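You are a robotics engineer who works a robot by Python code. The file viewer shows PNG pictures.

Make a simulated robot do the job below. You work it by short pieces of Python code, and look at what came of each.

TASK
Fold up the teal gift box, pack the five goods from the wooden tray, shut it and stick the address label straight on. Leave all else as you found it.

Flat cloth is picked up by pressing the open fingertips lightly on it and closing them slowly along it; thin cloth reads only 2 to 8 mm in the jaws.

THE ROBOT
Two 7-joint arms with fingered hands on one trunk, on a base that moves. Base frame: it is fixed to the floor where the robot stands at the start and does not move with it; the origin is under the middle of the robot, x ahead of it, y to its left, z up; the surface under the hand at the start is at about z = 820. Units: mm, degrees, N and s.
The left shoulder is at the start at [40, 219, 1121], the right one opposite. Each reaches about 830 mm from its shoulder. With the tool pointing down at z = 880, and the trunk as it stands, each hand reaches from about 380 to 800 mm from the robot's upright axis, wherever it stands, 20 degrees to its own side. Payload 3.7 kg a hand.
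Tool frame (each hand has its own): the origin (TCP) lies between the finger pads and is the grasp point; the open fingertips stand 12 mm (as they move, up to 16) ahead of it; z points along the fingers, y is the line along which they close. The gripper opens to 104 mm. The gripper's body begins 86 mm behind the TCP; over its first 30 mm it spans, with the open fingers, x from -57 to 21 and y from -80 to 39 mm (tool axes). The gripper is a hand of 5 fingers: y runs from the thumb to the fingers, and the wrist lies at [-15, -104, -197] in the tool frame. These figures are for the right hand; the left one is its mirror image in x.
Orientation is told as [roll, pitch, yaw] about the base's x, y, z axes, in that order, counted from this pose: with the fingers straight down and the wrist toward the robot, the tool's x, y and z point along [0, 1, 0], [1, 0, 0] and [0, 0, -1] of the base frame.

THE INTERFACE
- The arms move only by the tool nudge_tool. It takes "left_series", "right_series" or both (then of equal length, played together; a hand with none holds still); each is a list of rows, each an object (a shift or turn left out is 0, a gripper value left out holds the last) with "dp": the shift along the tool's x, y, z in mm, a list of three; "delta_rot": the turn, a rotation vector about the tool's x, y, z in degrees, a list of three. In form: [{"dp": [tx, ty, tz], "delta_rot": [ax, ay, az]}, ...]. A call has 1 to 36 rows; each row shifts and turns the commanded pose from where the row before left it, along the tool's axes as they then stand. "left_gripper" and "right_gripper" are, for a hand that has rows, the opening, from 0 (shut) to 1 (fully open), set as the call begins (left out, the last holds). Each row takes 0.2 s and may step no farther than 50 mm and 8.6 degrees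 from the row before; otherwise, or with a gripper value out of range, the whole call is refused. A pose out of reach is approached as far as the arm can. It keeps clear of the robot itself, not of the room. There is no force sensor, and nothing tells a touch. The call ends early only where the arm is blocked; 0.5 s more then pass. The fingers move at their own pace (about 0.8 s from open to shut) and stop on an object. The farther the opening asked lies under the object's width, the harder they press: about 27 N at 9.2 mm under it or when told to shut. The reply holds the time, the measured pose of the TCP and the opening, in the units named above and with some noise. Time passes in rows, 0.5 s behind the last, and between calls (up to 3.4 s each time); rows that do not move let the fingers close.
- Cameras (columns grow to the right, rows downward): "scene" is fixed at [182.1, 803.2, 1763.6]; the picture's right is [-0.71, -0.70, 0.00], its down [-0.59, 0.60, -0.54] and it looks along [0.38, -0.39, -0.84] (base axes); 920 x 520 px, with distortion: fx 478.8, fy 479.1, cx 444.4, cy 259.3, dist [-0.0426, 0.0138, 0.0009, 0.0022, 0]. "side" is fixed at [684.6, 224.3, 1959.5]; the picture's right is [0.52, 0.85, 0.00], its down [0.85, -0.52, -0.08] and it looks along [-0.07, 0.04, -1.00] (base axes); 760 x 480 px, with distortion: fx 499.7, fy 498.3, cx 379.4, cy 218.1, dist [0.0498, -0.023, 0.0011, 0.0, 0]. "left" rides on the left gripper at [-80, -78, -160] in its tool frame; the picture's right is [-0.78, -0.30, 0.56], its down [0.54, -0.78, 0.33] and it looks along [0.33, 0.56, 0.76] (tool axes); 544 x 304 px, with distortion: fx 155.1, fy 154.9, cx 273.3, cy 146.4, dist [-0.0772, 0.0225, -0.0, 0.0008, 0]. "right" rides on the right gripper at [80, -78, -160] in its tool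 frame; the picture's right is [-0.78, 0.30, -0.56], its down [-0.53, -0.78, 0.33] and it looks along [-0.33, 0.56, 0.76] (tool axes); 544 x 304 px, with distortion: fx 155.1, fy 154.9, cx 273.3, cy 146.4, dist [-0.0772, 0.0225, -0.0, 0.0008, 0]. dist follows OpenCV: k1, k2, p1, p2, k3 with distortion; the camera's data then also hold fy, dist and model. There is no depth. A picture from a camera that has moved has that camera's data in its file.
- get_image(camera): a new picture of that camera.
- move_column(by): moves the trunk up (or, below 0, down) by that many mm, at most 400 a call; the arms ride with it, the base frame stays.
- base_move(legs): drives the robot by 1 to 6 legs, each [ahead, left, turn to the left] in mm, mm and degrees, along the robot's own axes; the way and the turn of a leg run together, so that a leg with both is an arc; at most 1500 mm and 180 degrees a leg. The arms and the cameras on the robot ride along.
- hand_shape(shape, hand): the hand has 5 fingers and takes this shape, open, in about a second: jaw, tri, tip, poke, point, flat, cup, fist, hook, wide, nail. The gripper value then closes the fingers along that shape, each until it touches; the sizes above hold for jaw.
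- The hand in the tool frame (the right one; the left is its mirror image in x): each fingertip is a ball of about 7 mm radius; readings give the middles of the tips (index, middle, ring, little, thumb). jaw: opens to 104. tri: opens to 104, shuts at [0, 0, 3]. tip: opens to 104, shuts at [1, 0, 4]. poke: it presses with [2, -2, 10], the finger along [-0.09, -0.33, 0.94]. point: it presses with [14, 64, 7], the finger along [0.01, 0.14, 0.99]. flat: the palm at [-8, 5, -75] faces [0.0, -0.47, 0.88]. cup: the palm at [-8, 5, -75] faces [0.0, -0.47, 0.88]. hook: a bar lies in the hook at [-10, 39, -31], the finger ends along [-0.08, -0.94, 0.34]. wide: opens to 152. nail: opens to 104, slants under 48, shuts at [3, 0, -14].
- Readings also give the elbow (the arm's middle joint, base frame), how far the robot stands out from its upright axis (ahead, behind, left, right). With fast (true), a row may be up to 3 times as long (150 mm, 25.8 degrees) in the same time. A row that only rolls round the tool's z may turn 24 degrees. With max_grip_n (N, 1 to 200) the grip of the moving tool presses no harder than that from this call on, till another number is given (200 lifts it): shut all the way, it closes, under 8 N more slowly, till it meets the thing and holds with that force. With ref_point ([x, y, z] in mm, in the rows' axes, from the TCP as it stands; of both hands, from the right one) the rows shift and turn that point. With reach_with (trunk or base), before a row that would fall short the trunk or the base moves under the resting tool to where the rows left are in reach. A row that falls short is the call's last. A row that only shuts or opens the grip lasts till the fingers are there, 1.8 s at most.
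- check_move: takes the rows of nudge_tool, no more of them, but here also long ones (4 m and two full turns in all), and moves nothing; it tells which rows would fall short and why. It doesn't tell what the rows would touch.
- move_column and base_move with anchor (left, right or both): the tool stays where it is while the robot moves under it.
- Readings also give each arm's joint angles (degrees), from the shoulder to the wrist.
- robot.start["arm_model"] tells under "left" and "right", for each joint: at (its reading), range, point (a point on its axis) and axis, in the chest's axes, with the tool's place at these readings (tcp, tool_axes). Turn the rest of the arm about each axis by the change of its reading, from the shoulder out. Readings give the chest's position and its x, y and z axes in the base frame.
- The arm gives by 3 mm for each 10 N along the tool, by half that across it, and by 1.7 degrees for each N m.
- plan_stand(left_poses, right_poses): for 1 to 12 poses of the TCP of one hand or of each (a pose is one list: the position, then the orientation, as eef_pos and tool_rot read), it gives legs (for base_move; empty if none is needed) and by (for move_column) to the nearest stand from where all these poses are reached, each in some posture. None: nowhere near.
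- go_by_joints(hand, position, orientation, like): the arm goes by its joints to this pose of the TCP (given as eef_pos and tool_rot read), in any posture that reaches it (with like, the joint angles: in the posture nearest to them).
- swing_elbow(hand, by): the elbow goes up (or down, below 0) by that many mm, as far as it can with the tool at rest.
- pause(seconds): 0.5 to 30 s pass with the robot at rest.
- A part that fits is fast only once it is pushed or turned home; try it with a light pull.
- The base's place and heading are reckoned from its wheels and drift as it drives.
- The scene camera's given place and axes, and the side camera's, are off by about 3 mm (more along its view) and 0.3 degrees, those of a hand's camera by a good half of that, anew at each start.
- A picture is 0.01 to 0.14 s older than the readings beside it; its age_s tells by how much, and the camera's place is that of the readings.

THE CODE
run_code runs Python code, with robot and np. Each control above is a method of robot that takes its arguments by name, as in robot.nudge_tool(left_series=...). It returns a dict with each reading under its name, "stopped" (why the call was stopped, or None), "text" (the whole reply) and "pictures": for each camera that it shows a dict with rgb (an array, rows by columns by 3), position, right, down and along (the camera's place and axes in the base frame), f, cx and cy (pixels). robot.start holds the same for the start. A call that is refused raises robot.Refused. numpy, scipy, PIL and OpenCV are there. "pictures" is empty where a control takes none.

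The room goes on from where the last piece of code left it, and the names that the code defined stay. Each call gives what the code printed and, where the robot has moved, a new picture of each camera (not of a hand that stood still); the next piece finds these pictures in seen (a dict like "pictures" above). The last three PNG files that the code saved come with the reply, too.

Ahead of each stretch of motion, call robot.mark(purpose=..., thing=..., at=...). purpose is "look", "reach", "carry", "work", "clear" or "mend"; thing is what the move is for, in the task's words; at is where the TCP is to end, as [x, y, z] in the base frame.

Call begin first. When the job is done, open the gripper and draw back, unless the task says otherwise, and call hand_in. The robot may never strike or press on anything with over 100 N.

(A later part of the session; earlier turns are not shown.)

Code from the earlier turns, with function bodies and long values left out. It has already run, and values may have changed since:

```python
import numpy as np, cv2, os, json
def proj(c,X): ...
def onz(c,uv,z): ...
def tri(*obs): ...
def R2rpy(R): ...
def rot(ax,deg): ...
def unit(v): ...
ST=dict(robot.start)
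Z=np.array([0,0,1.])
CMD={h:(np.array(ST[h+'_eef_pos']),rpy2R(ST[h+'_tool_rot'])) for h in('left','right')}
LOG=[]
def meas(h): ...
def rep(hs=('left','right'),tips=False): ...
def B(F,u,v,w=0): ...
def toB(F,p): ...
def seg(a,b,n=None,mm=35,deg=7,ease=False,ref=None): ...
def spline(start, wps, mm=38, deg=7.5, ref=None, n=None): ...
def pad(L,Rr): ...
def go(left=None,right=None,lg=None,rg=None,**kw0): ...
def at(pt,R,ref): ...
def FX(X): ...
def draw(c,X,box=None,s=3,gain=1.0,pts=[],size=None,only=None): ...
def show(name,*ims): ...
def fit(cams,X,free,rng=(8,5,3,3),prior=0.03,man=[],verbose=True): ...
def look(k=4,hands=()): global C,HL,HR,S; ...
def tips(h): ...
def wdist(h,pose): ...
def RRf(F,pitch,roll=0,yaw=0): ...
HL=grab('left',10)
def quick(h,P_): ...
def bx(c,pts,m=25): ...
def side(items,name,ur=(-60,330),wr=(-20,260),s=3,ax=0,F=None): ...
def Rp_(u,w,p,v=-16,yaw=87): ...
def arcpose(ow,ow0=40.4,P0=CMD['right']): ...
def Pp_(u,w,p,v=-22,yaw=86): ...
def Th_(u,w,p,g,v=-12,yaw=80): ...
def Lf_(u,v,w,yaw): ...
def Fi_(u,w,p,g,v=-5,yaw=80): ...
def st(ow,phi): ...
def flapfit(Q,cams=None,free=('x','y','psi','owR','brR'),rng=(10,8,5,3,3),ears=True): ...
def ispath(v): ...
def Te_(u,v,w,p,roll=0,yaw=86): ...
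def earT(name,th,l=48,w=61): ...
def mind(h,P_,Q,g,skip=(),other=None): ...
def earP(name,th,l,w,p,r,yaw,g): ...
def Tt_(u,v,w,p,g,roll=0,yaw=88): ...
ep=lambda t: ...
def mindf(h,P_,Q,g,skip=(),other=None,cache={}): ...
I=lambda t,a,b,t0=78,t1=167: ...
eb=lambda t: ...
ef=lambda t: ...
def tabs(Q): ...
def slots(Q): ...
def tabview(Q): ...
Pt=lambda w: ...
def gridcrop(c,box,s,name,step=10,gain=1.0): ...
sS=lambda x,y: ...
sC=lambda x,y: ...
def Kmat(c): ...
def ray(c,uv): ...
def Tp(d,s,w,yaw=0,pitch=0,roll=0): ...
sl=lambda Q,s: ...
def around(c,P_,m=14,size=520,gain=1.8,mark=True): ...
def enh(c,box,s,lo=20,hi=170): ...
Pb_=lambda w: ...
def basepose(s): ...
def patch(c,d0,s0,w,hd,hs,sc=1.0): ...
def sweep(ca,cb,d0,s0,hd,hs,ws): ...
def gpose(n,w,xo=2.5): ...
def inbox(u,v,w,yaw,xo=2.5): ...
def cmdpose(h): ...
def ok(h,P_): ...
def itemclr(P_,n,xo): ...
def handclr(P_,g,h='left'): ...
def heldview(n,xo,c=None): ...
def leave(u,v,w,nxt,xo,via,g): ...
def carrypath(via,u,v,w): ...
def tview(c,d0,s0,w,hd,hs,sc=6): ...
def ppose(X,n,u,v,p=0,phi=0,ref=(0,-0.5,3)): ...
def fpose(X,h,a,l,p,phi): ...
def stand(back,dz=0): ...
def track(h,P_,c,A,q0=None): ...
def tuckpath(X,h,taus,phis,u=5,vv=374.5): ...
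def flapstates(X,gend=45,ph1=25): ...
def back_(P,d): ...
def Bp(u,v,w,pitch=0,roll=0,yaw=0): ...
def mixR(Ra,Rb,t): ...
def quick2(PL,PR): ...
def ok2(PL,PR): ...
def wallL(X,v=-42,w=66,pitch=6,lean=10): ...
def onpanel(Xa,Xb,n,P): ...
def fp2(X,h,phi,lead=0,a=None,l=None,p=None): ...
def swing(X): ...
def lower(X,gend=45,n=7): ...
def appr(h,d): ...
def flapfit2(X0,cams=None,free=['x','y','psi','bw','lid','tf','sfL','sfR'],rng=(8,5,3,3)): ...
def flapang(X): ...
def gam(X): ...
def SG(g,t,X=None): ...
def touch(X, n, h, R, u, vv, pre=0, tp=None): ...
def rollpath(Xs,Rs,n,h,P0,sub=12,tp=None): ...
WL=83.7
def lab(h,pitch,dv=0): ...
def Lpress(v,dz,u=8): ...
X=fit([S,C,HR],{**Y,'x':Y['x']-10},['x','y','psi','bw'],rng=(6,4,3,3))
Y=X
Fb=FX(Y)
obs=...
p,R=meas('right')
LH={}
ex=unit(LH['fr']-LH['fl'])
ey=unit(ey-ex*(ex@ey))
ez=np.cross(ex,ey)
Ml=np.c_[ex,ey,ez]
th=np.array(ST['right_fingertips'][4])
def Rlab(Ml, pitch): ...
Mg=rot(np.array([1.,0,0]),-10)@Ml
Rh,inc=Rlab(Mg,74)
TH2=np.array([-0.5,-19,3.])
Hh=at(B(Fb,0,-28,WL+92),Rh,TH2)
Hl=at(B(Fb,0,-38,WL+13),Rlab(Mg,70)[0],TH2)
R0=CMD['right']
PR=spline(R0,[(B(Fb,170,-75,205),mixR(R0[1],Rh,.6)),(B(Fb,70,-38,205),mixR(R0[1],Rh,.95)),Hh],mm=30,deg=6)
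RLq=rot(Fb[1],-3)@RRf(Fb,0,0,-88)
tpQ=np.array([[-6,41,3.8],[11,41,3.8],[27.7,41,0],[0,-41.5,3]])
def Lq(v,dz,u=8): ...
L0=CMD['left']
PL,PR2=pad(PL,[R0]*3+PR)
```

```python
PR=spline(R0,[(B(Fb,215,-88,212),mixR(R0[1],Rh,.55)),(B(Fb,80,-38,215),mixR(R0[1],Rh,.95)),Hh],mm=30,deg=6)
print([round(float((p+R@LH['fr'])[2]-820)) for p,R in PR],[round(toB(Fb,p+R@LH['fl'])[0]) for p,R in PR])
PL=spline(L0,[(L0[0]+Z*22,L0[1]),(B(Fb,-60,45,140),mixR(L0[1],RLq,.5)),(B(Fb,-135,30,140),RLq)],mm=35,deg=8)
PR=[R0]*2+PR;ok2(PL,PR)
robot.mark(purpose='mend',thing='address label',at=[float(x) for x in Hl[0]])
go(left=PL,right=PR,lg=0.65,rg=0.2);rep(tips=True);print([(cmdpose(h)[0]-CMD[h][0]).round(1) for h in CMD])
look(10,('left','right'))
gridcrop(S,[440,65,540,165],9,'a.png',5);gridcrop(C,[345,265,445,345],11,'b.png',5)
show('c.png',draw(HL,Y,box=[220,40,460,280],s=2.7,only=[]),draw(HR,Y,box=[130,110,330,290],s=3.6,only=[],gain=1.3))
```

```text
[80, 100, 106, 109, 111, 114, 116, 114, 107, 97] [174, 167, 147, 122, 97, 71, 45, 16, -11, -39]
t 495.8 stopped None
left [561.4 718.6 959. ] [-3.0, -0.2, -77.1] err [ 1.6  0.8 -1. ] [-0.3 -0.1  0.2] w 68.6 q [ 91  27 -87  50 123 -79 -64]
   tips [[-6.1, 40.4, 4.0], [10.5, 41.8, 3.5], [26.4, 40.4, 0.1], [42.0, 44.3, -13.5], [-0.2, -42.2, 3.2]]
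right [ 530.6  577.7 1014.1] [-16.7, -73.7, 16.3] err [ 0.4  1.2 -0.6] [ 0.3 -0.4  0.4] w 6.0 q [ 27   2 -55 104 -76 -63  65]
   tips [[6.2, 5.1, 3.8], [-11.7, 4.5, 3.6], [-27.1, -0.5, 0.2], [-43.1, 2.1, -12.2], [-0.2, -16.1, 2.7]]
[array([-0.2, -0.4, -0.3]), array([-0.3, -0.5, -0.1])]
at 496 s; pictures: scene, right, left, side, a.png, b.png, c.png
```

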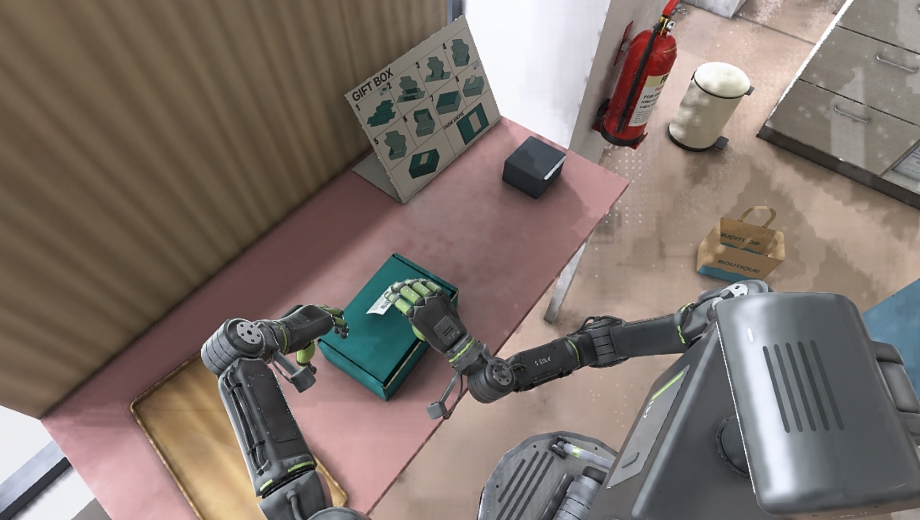

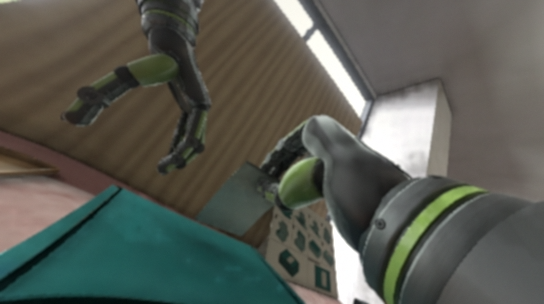

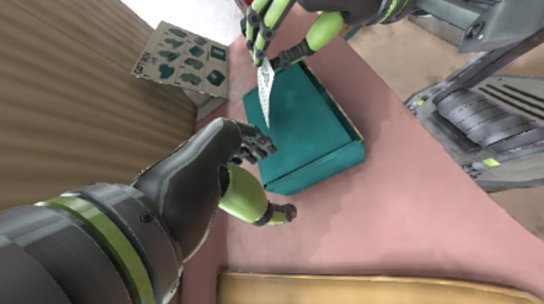

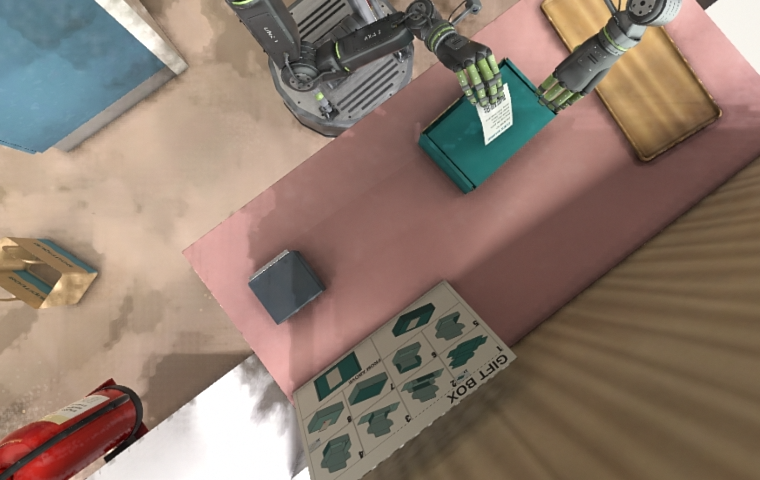

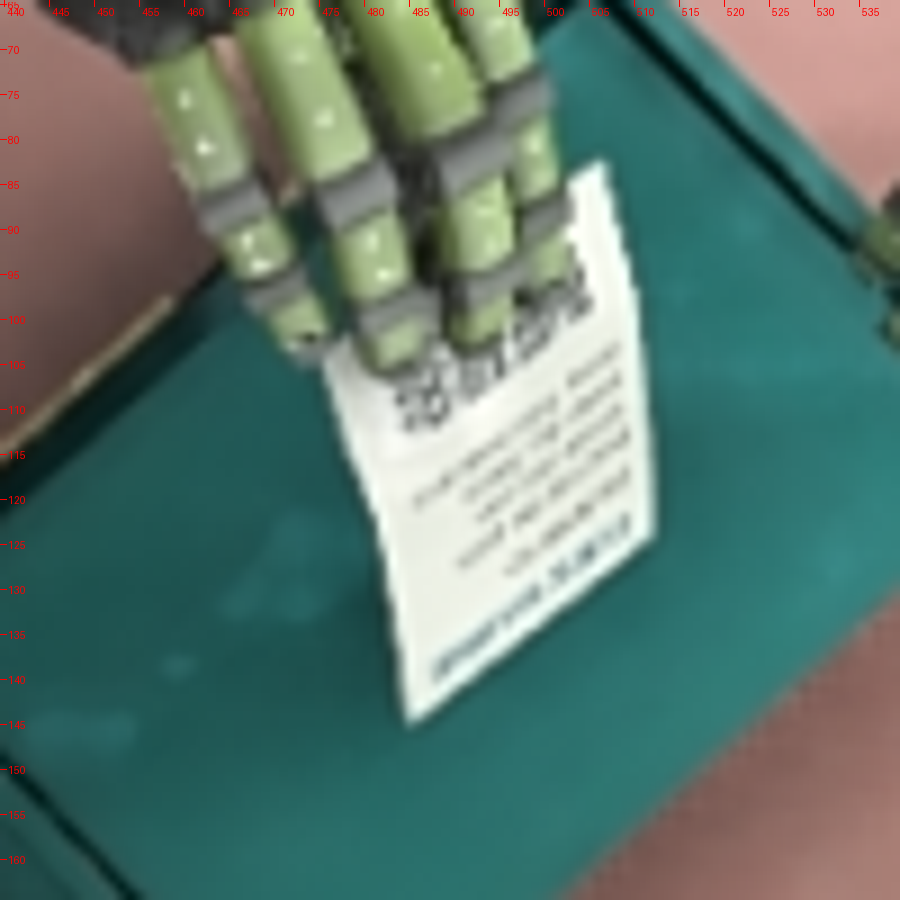

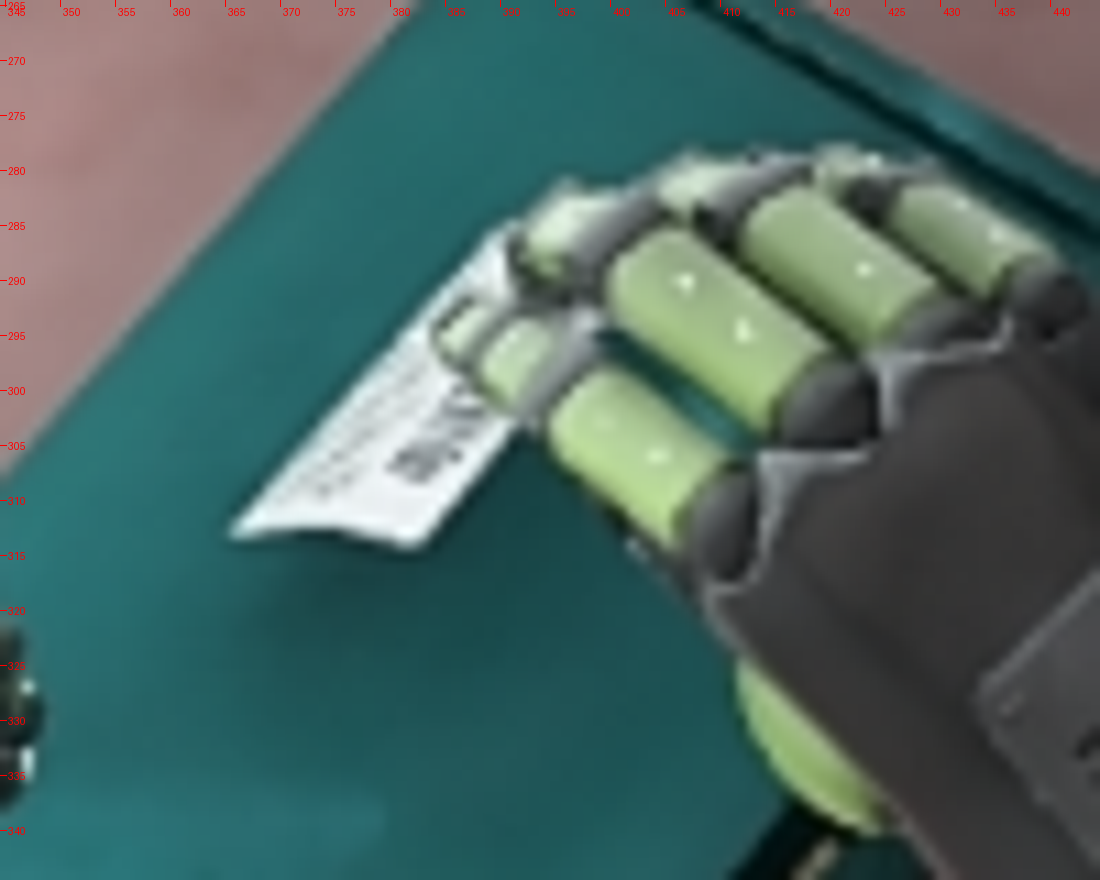

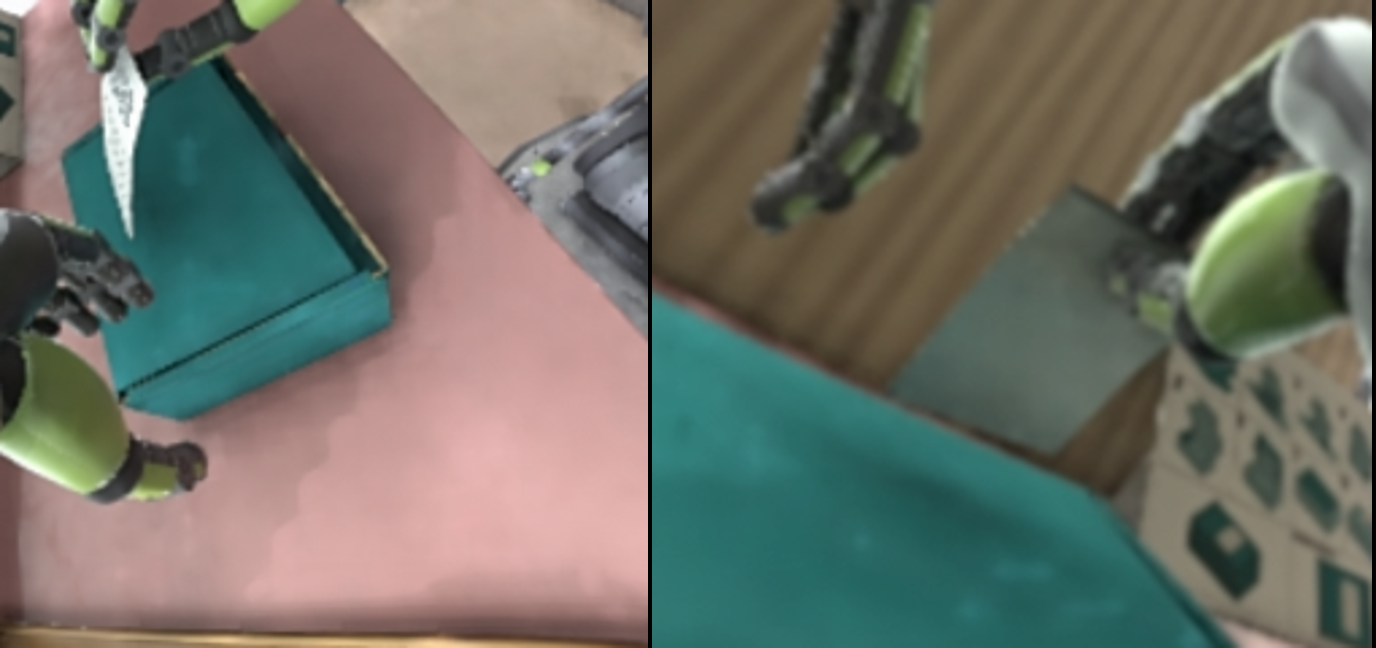

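```python
obs={'nl':[(S,(506.6,82.1)),(C,(382.7,314.6)),(HR,(246.4,160.3))],'fl':[(S,(512.6,124.2)),(C,(365,313.4)),(HR,(194.2,217))],'fr':[(S,(484.9,145.3)),(HR,(239.5,236.7))]}
p,R=meas('right');LH={};Q={}
for k,o in obs.items():
    P,e=tri(*[(c,np.array(u)) for c,u in o]);LH[k]=R.T@(P-p);Q[k]=toB(Fb,P);print(k,Q[k].round(1),'tool',LH[k].round(1),[x.tolist() for x in e],toB(Fb,tri(*[(c,np.array(u)) for c,u in o[:2]])[0]).round(1))
d=ray(S,np.array([475.3,102.8]));ts=np.arange(850,1100,.5);Pn=[S['position']+t*d for t in ts];nl=p+R@LH['nl']
print([toB(Fb,q).round(1).tolist() for q in Pn if abs(np.linalg.norm(q-nl)-76.6)<.12])
print(np.linalg.norm(Q['fl']-Q['fr']),np.linalg.norm(Q['fl']-Q['nl']),[toB(Fb,q).round(1).tolist() for q in tips('right')])
X=fit([S,C],Y,['x','y','psi','bw'],rng=(3,3))
```

```text
nl [-42.  -28.6 189.7] tool [ 38.2  -4.3 -10.2] [[-0.1, -0.4], [-0.0, -0.4], [-0.5, 0.3]] [-42.2 -28.3 187.8]
fl [-28.9  38.  100.1] tool [ 44.6 -72.   79.3] [[0.3, -0.7], [-0.1, -0.8], [-0.4, 1.1]] [-29.   38.5  96. ]
fr [ 47.   32.8 103.7] tool [-31.  -72.1  88.3] [[0.3, -0.0], [0.3, 0.4]] [ 47.   32.8 103.7]
[[33.6, -38.1, 197.3], [12.4, -44.2, 138.3]]
76.14755819282817 112.44337003108895 [[-8.2, -18.6, 197.5], [9.3, -22.2, 198.4], [23.9, -29.5, 195.8], [37.1, -43.4, 202.9], [-1.6, -26.7, 177.9]]
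{'x': (555.8, 0.1), 'y': (579.9, 0.1), 'psi': (10.6, 0.1), 'bw': (85.1, 0.1)} n [274, 232] med 0.18 table [193.1 161.2]
at 496 s; pictures: none, as the robot has not moved
```

```python
Y=X;Fb=FX(Y)
def labframe(Qd):
    W={k:B(Fb,*v) for k,v in Qd.items()};p,R=meas('right');L_={k:R.T@(q-p) for k,q in W.items()}
    ex=unit(L_['fr']+L_['nr']-L_['fl']-L_['nl']);ey=L_['fl']+L_['fr']-L_['nl']-L_['nr'];print('skew',np.degrees(ex@unit(ey)));ey=unit(ey);ex2=unit(ex-ey*(ex@ey));ex=unit(ex+ex2);ey=unit(ey-ex*(ex@ey))
    return np.c_[ex,ey,np.cross(ex,ey)],(L_['fl']+L_['fr'])/2,(L_['nl']+L_['nr'])/2
Ml,FE,NE=labframe({'nl':(-42.1,-28.4,188.5),'nr':(33.6,-38.1,197.3),'fl':(-29,38.2,97),'fr':(47,32.8,103.7)})
Rh,inc=Rlab(Ml,77);print(inc,R2rpy(Rh).round(1),toB(Fb,Fb[0]+Rh[:,2]).round(2),toB(Fb,Fb[0]+Rh[:,0]).round(2))
PP=NE+Ml[:,1]*11.3
H1=at(B(Fb,0,62,WL+10),Rh,FE);print(toB(Fb,H1[0]+Rh@PP))
def lab(h,d,R=None,u=0):return at(B(Fb,u,64.5-d,WL+h),Rh if R is None else R,PP)
P_=seg(CMD['right'],H1,n=3,ref=FE)
print(quick('right',P_+[lab(70,76),lab(50,90),lab(30,96.5),lab(22,98),lab(24,125)]),mindf('right',lab(22,98),Y,0.15))
ok('right',P_);go(right=P_);rep(('right',),True)
look(10,('left','right'))
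gridcrop(S,[440,65,540,165],9,'a.png',5);gridcrop(C,[335,260,435,340],11,'b.png',5)
tg=[B(Fb,u,v,WL) for u in(-38.3,38.3) for v in(-50,65)]
show('c.png',draw(HL,Y,box=[220,40,460,280],s=2.7,only=[],pts=tg),draw(HR,Y,box=[130,110,330,290],s=3.6,only=[],gain=1.3))
```

```text
skew -1.4905498363567296
50.0 [  3.7 -77.    1.9] [ 0.08  0.97 -0.23] [-1.    0.09  0.01]
[  1.50964965  -5.32575941 173.93571566]
every row is in reach (3.8292786728426123, 'thumb-lid')
t 496.9 stopped None
right [ 552.8  576.8 1004.1] [4.2, -77.2, 1.6] err [ 0.9  0.3 -0. ] [ 0.1 -0.2  0.2] w 6.0 q [ 28   6 -54 100 -79 -58  81]
   tips [[6.2, 5.1, 3.8], [-11.7, 4.5, 3.6], [-27.1, -0.5, 0.2], [-43.1, 2.1, -12.2], [-0.2, -16.1, 2.7]]
at 497 s; pictures: scene, right, side, a.png, b.png, c.png
```

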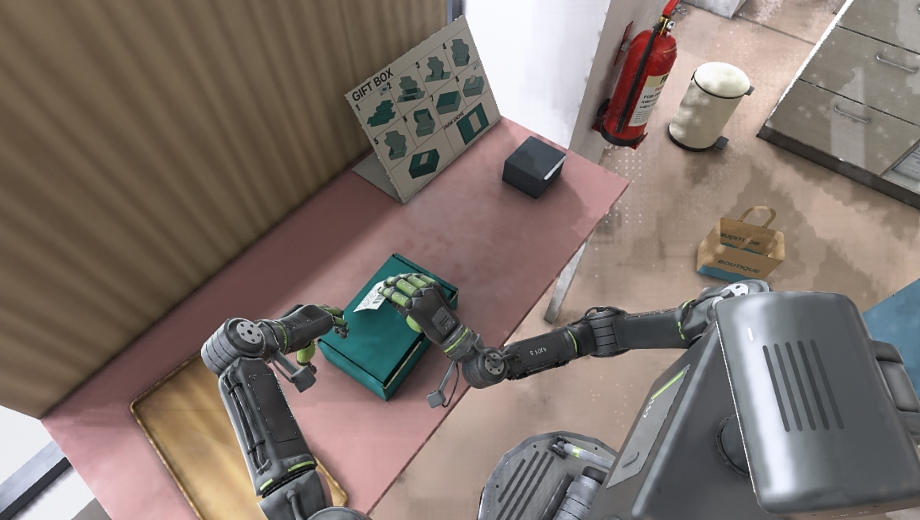

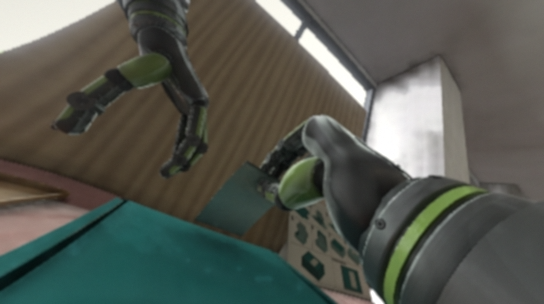

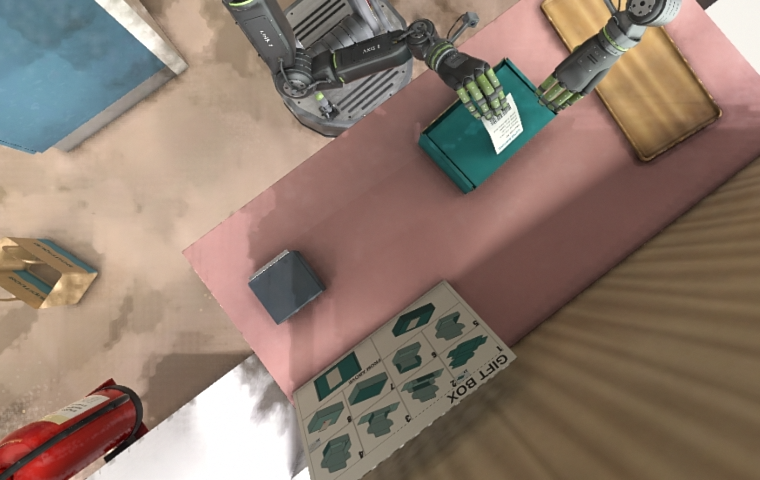

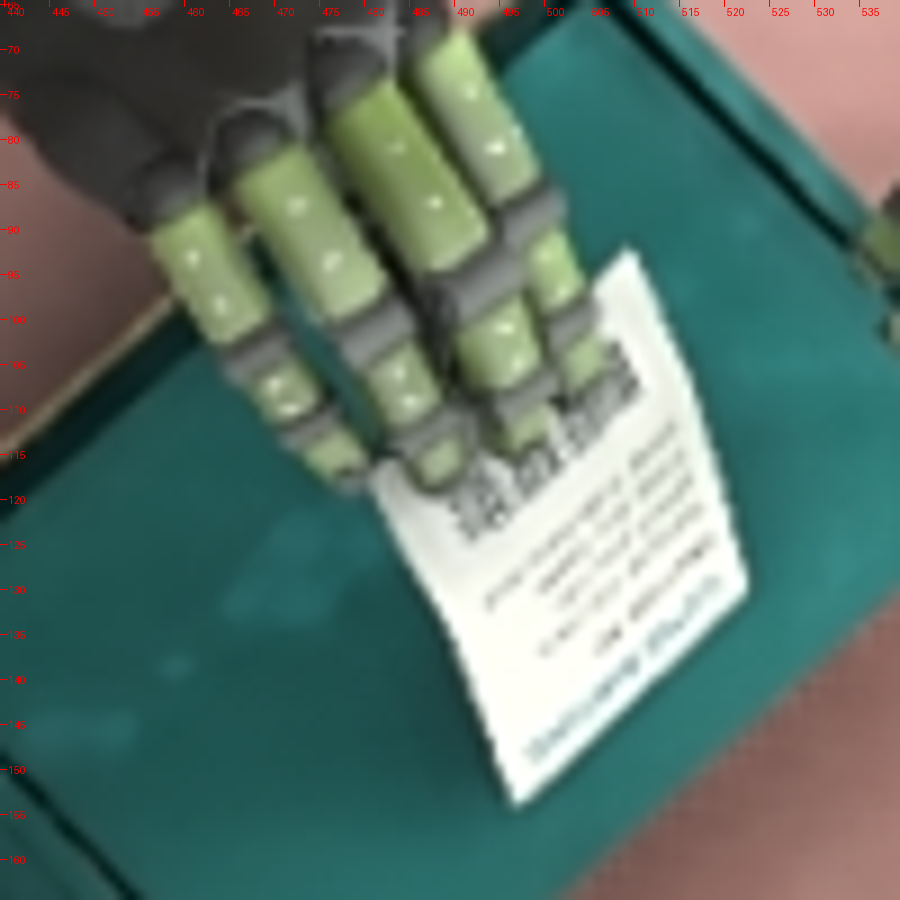

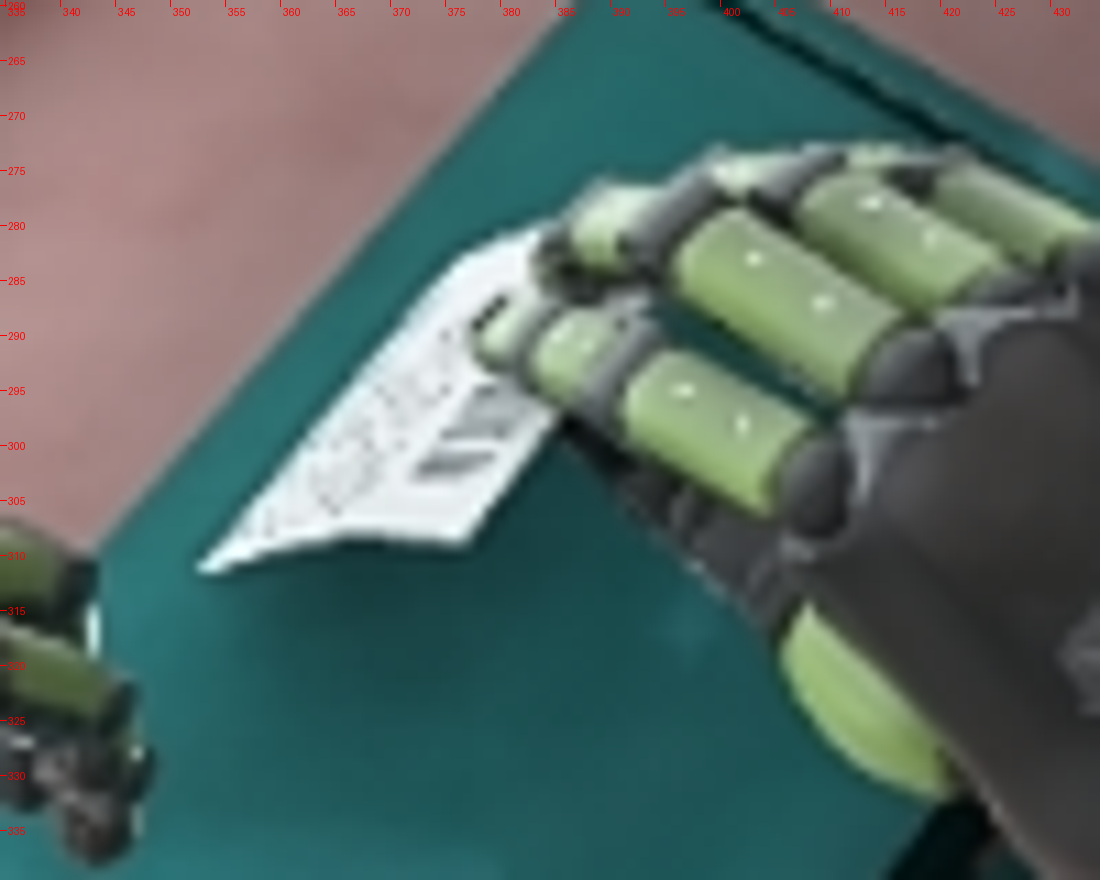

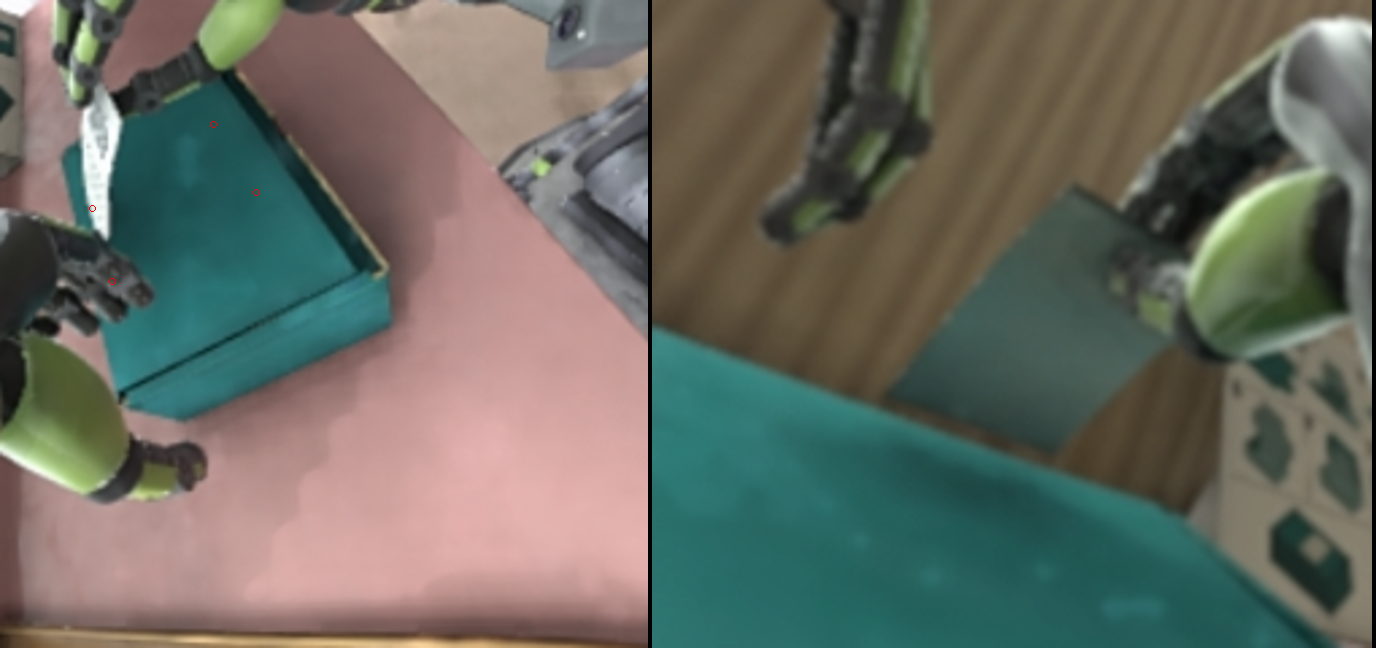

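```python
obs={'nl':[(S,(509.5,91.8)),(C,(377.1,309.4))],'fl':[(S,(522.8,130.3)),(C,(351.8,311.7)),(HR,(194.2,219.5))],'fr':[(S,(496.7,154.7)),(C,(376.6,282.8)),(HR,(241.4,235))]}
for k,o in obs.items():
    P,e=tri(*[(c,np.array(u)) for c,u in o[:2]]);P3,e3=tri(*[(c,np.array(u)) for c,u in o]);Q[k]=toB(Fb,P);print(k,Q[k].round(1),[x.tolist() for x in e],toB(Fb,P3).round(1),[x.tolist() for x in e3])
print([toB(Fb,onz(S,np.array([480.6,116.2]),820+w)).round(1).tolist() for w in(178,182,186)],np.linalg.norm(Q['fl']-Q['fr']),np.linalg.norm(Q['fl']-Q['nl']))
```

```text
nl [-36.6 -11.3 179.7] [[0.0, 0.0], [0.1, 0.0]] [-36.6 -11.3 179.7] [[0.0, 0.0], [0.1, 0.0]]
fl [-38.4  63.1  90.9] [[0.6, 0.1], [0.7, 0.1]] [-38.   62.5  94.6] [[0.8, -0.4], [0.7, -0.8], [-0.8, 0.7]]
fr [39.9 63.3 93.3] [[0.0, 0.0], [0.0, 0.0]] [39.2 63.1 96.4] [[0.6, -0.5], [-0.3, -0.5], [0.6, 1.2]]
[[37.6, -14.0, 178.0], [39.0, -13.7, 182.0], [40.4, -13.4, 186.0]] 78.38351977152892 115.88266348674003
at 497 s; pictures: none, as the robot has not moved
```

```python
pp=toB(Fb,CMD['right'][0]+Rh@PP);print(pp)
P_=[lab(h,d,u=pp[0]-1.0) for h,d in[(80,68.3),(70,77.3),(60,85),(50,90.8),(40,94.7),(31,97),(23,98.3)]]
ok('right',P_);go(right=P_);rep(('right',),True)
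look(10,('left','right'))
gridcrop(S,[440,65,540,165],9,'a.png',5);gridcrop(C,[335,270,435,350],11,'b.png',5)
show('c.png',draw(HL,Y,box=[220,40,400,220],s=3.6,only=[],pts=tg),draw(HR,Y,box=[130,110,330,290],s=3.6,only=[],gain=1.3))
```

```text
[  1.50964965  -5.32575941 173.93571566]
t 498.8 stopped None
right [524.  572.8 936.4] [3.7, -77.2, 2.0] err [ 0.3  0.6 -0.5] [ 0.  -0.2  0.1] w 6.0 q [ 22   8 -59  96 -89 -62  93]
   tips [[6.2, 5.1, 3.8], [-11.7, 4.5, 3.6], [-27.1, -0.5, 0.2], [-43.1, 2.1, -12.2], [-0.2, -16.1, 2.7]]
at 499 s; pictures: scene, right, side, a.png, b.png, c.png
```

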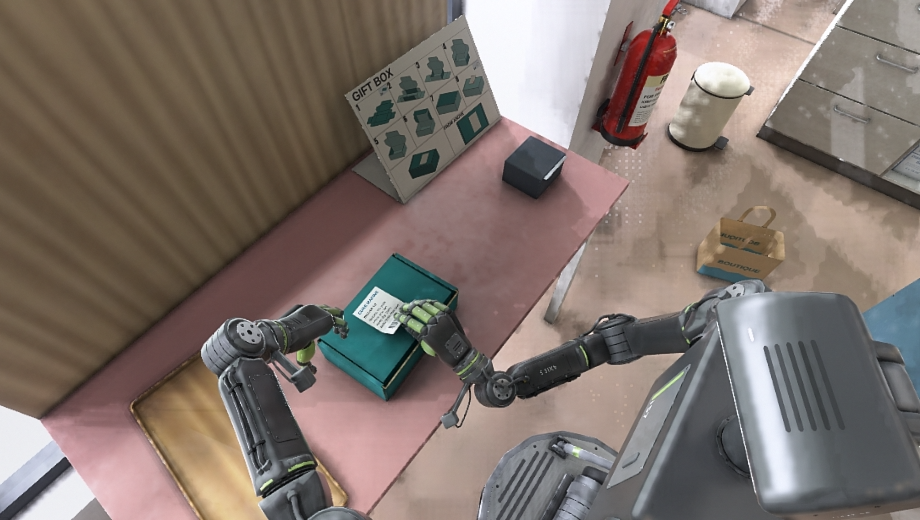

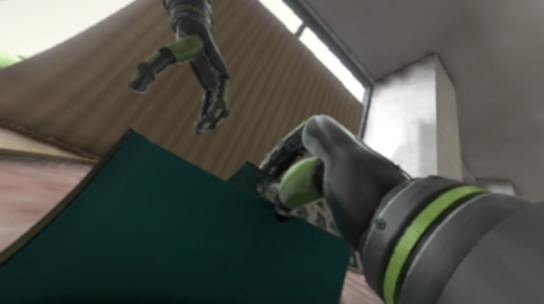

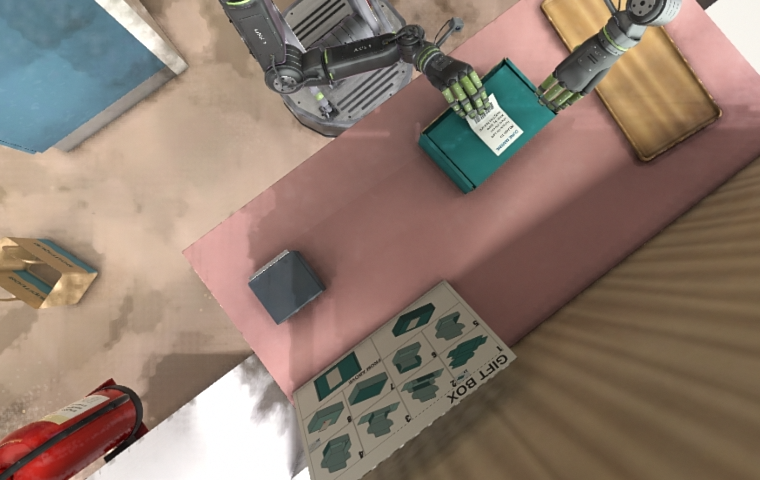

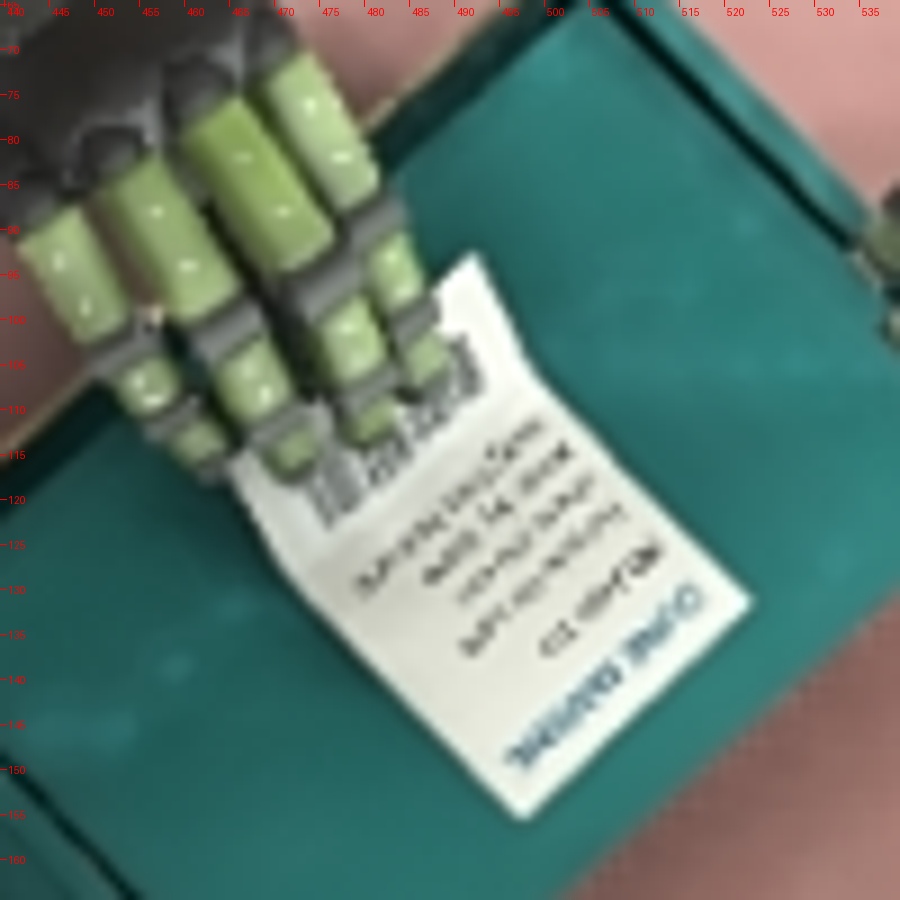

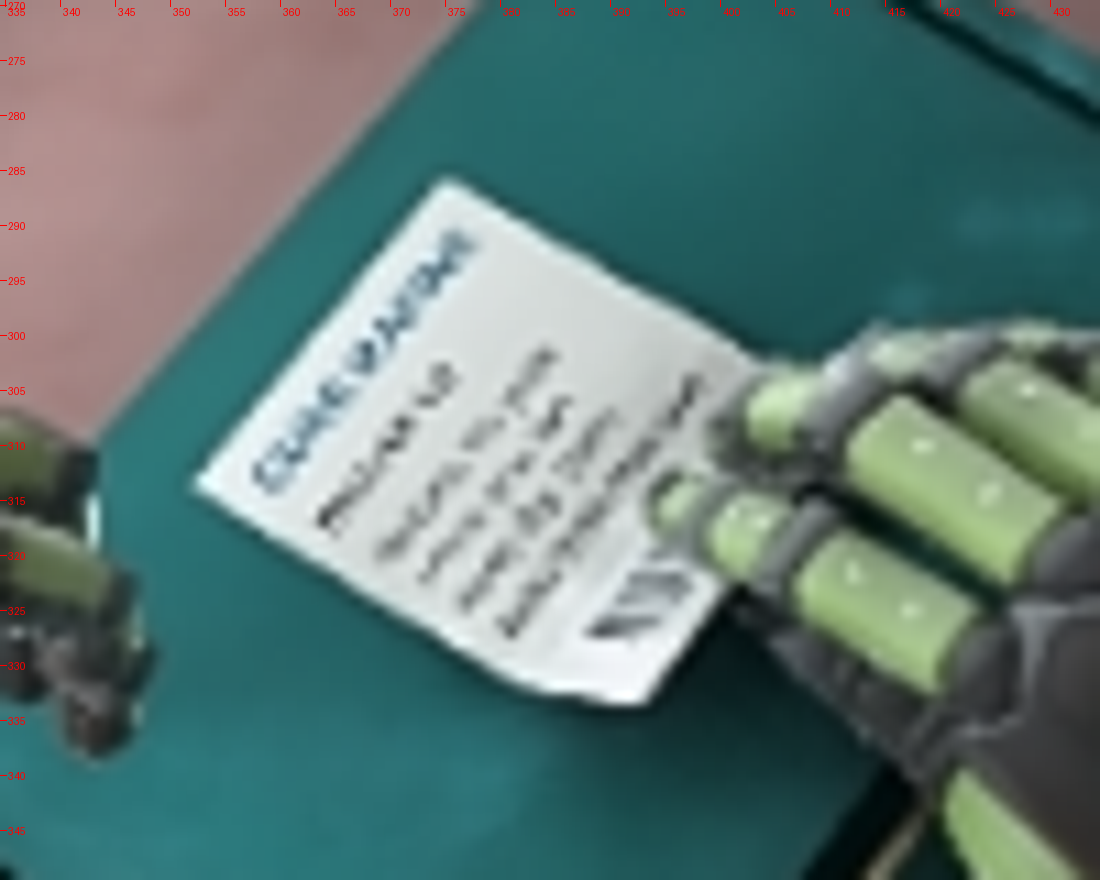

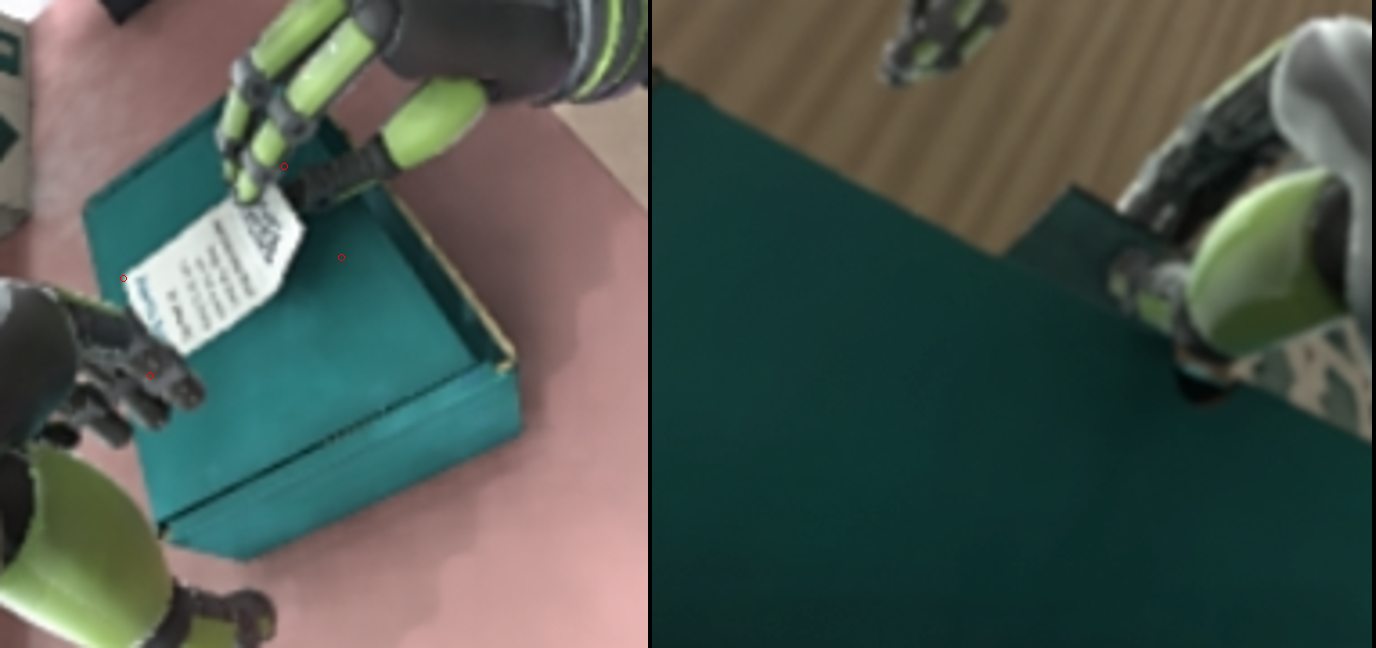

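```python
X=fit([S,C],Y,['x','y','psi','bw'],rng=(3,3));F_=FX(X)
for k,o in {'fl':[(S,(523.6,131.2)),(C,(351.6,313.5))],'fr':[(S,(497.6,156.2)),(C,(375.1,285.1))],'kl':[(S,(498.4,105.4)),(C,(381.8,332))]}.items():
    P,e=tri(*[(c,np.array(u)) for c,u in o]);print(k,toB(F_,P).round(1),[toB(F_,onz(c,np.array(u),820+84.5)).round(1).tolist() for c,u in o])
print('kr',toB(F_,onz(S,np.array([471.9,129.5]),820+85)).round(1))
print([toB(F_,q).round(1).tolist() for q in tips('right')])
for v in(44,8):print(v,mindf('left',Lq(v,0),Y,0.65,skip=[('','lid')],other=(CMD['right'],0.0)),mindf('left',Lq(v,15),Y,0.65,skip=[('','lid')],other=(CMD['right'],0.3)),round(wdist('left',Lq(v,0))))
```

```text
{'x': (556.0, 0.1), 'y': (580.0, 0.1), 'psi': (10.6, 0.1), 'bw': (85.3, 0.1)} n [275, 231] med 0.18 table [193.3 161.3]
fl [-40.2  64.7  84.3] [[-40.0, 64.5, 84.5], [-40.4, 64.8, 84.5]]
fr [37.7 66.8 83.6] [[38.0, 66.7, 84.5], [37.3, 66.4, 84.5]]
kl [-38.6 -11.9  87.2] [[-39.1, -12.9, 84.5], [-38.3, -10.0, 84.5]]
kr [ 38.9 -12.5  85. ]
[[-4.5, -27.4, 120.6], [13.3, -29.3, 119.8], [28.2, -35.0, 115.5], [43.2, -47.9, 120.5], [1.1, -33.7, 100.1]]
44 (10.606418368594014, 'ringtip-bw') (21.797377530361334, 'ringtip-bw') 590
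8 (12.188843790447505, 'index-HAND') (8.715010655936874, 'index-HAND') 554
at 499 s; pictures: none, as the robot has not moved
```

```python
Y=X;Fb=FX(Y)
RLq=rot(Fb[1],-2)@RRf(Fb,0,0,-88)
def Lq(v,dz,u=2):return at(B(Fb,u,v,WL+7.6+dz),RLq,[2.5,41,3.8])
L0=CMD['left']
P1=spline(L0,[Lq(42,26,-20),Lq(42,10),Lq(42,2)],mm=35)+[Lq(42,-3),Lq(42,-5.5),Lq(42,-5.5),Lq(42,-5.5)]
P2=[Lq(41,4),Lq(30,10),Lq(14,10),Lq(8,3),Lq(8,-3),Lq(8,-6),Lq(8,-6),Lq(8,-6)]
print(['%d'%mindf('left',p,Y,0.65,skip=[('','lid'),('','bw')],other=(CMD['right'],0.0))[0] for p in P1+P2]);ok('left',P1+P2)
robot.mark(purpose='work',thing='address label',at=[float(x) for x in P2[-1][0]])
go(left=P1);rep(('left',));print([toB(Fb,q).round(1).tolist() for q in tips('left')])
go(left=P2);rep(('left',));print([toB(Fb,q).round(1).tolist() for q in tips('left')])
look(6,('left','right'))
X=fit([S,C],Y,['x','y','psi','bw'],rng=(3,3))
show('a.png',draw(S,Y,box=[440,65,540,165],s=7,only=[],pts=tg),draw(C,Y,box=[335,270,435,350],s=8.7,only=[],pts=tg))
show('c.png',draw(HL,Y,box=[220,40,400,240],s=3.3,only=[],pts=tg),draw(HR,Y,box=[130,110,330,290],s=3.6,only=[],gain=1.3))
```

```text
['48', '34', '30', '28', '26', '25', '25', '25', '28', '31', '17', '11', '10', '10', '10', '10']
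t 500.4 stopped None
left [587.4 624.  914.6] [-1.7, -0.6, -77.3] err [ 1.  -1.2  4.9] [-0.6 -0.4  0.1] w 68.2 q [ 87  15 -89  43 122 -70 -63]
[[3.1, 34.3, 91.2], [2.0, 51.6, 91.8], [1.9, 66.8, 94.1], [5.1, 83.0, 107.3], [-79.6, 37.1, 91.0]]
t 502.5 stopped None
left [553.5 619.6 914. ] [-1.7, -0.7, -77.3] err [0.5 0.6 4.8] [-0.7 -0.5  0.1] w 67.6 q [ 87  22 -89  60 118 -65 -54]
[[2.3, -0.4, 91.0], [0.1, 17.4, 91.3], [0.0, 32.7, 93.6], [3.1, 48.8, 106.8], [-81.5, 3.0, 90.3]]
{'x': (555.7, 0.1), 'y': (579.3, 0.1), 'psi': (10.5, 0.1), 'bw': (85.3, 0.1)} n [272, 187] med 0.16 table [193.  160.7]
at 502 s; pictures: scene, left, side, a.png, c.png
```

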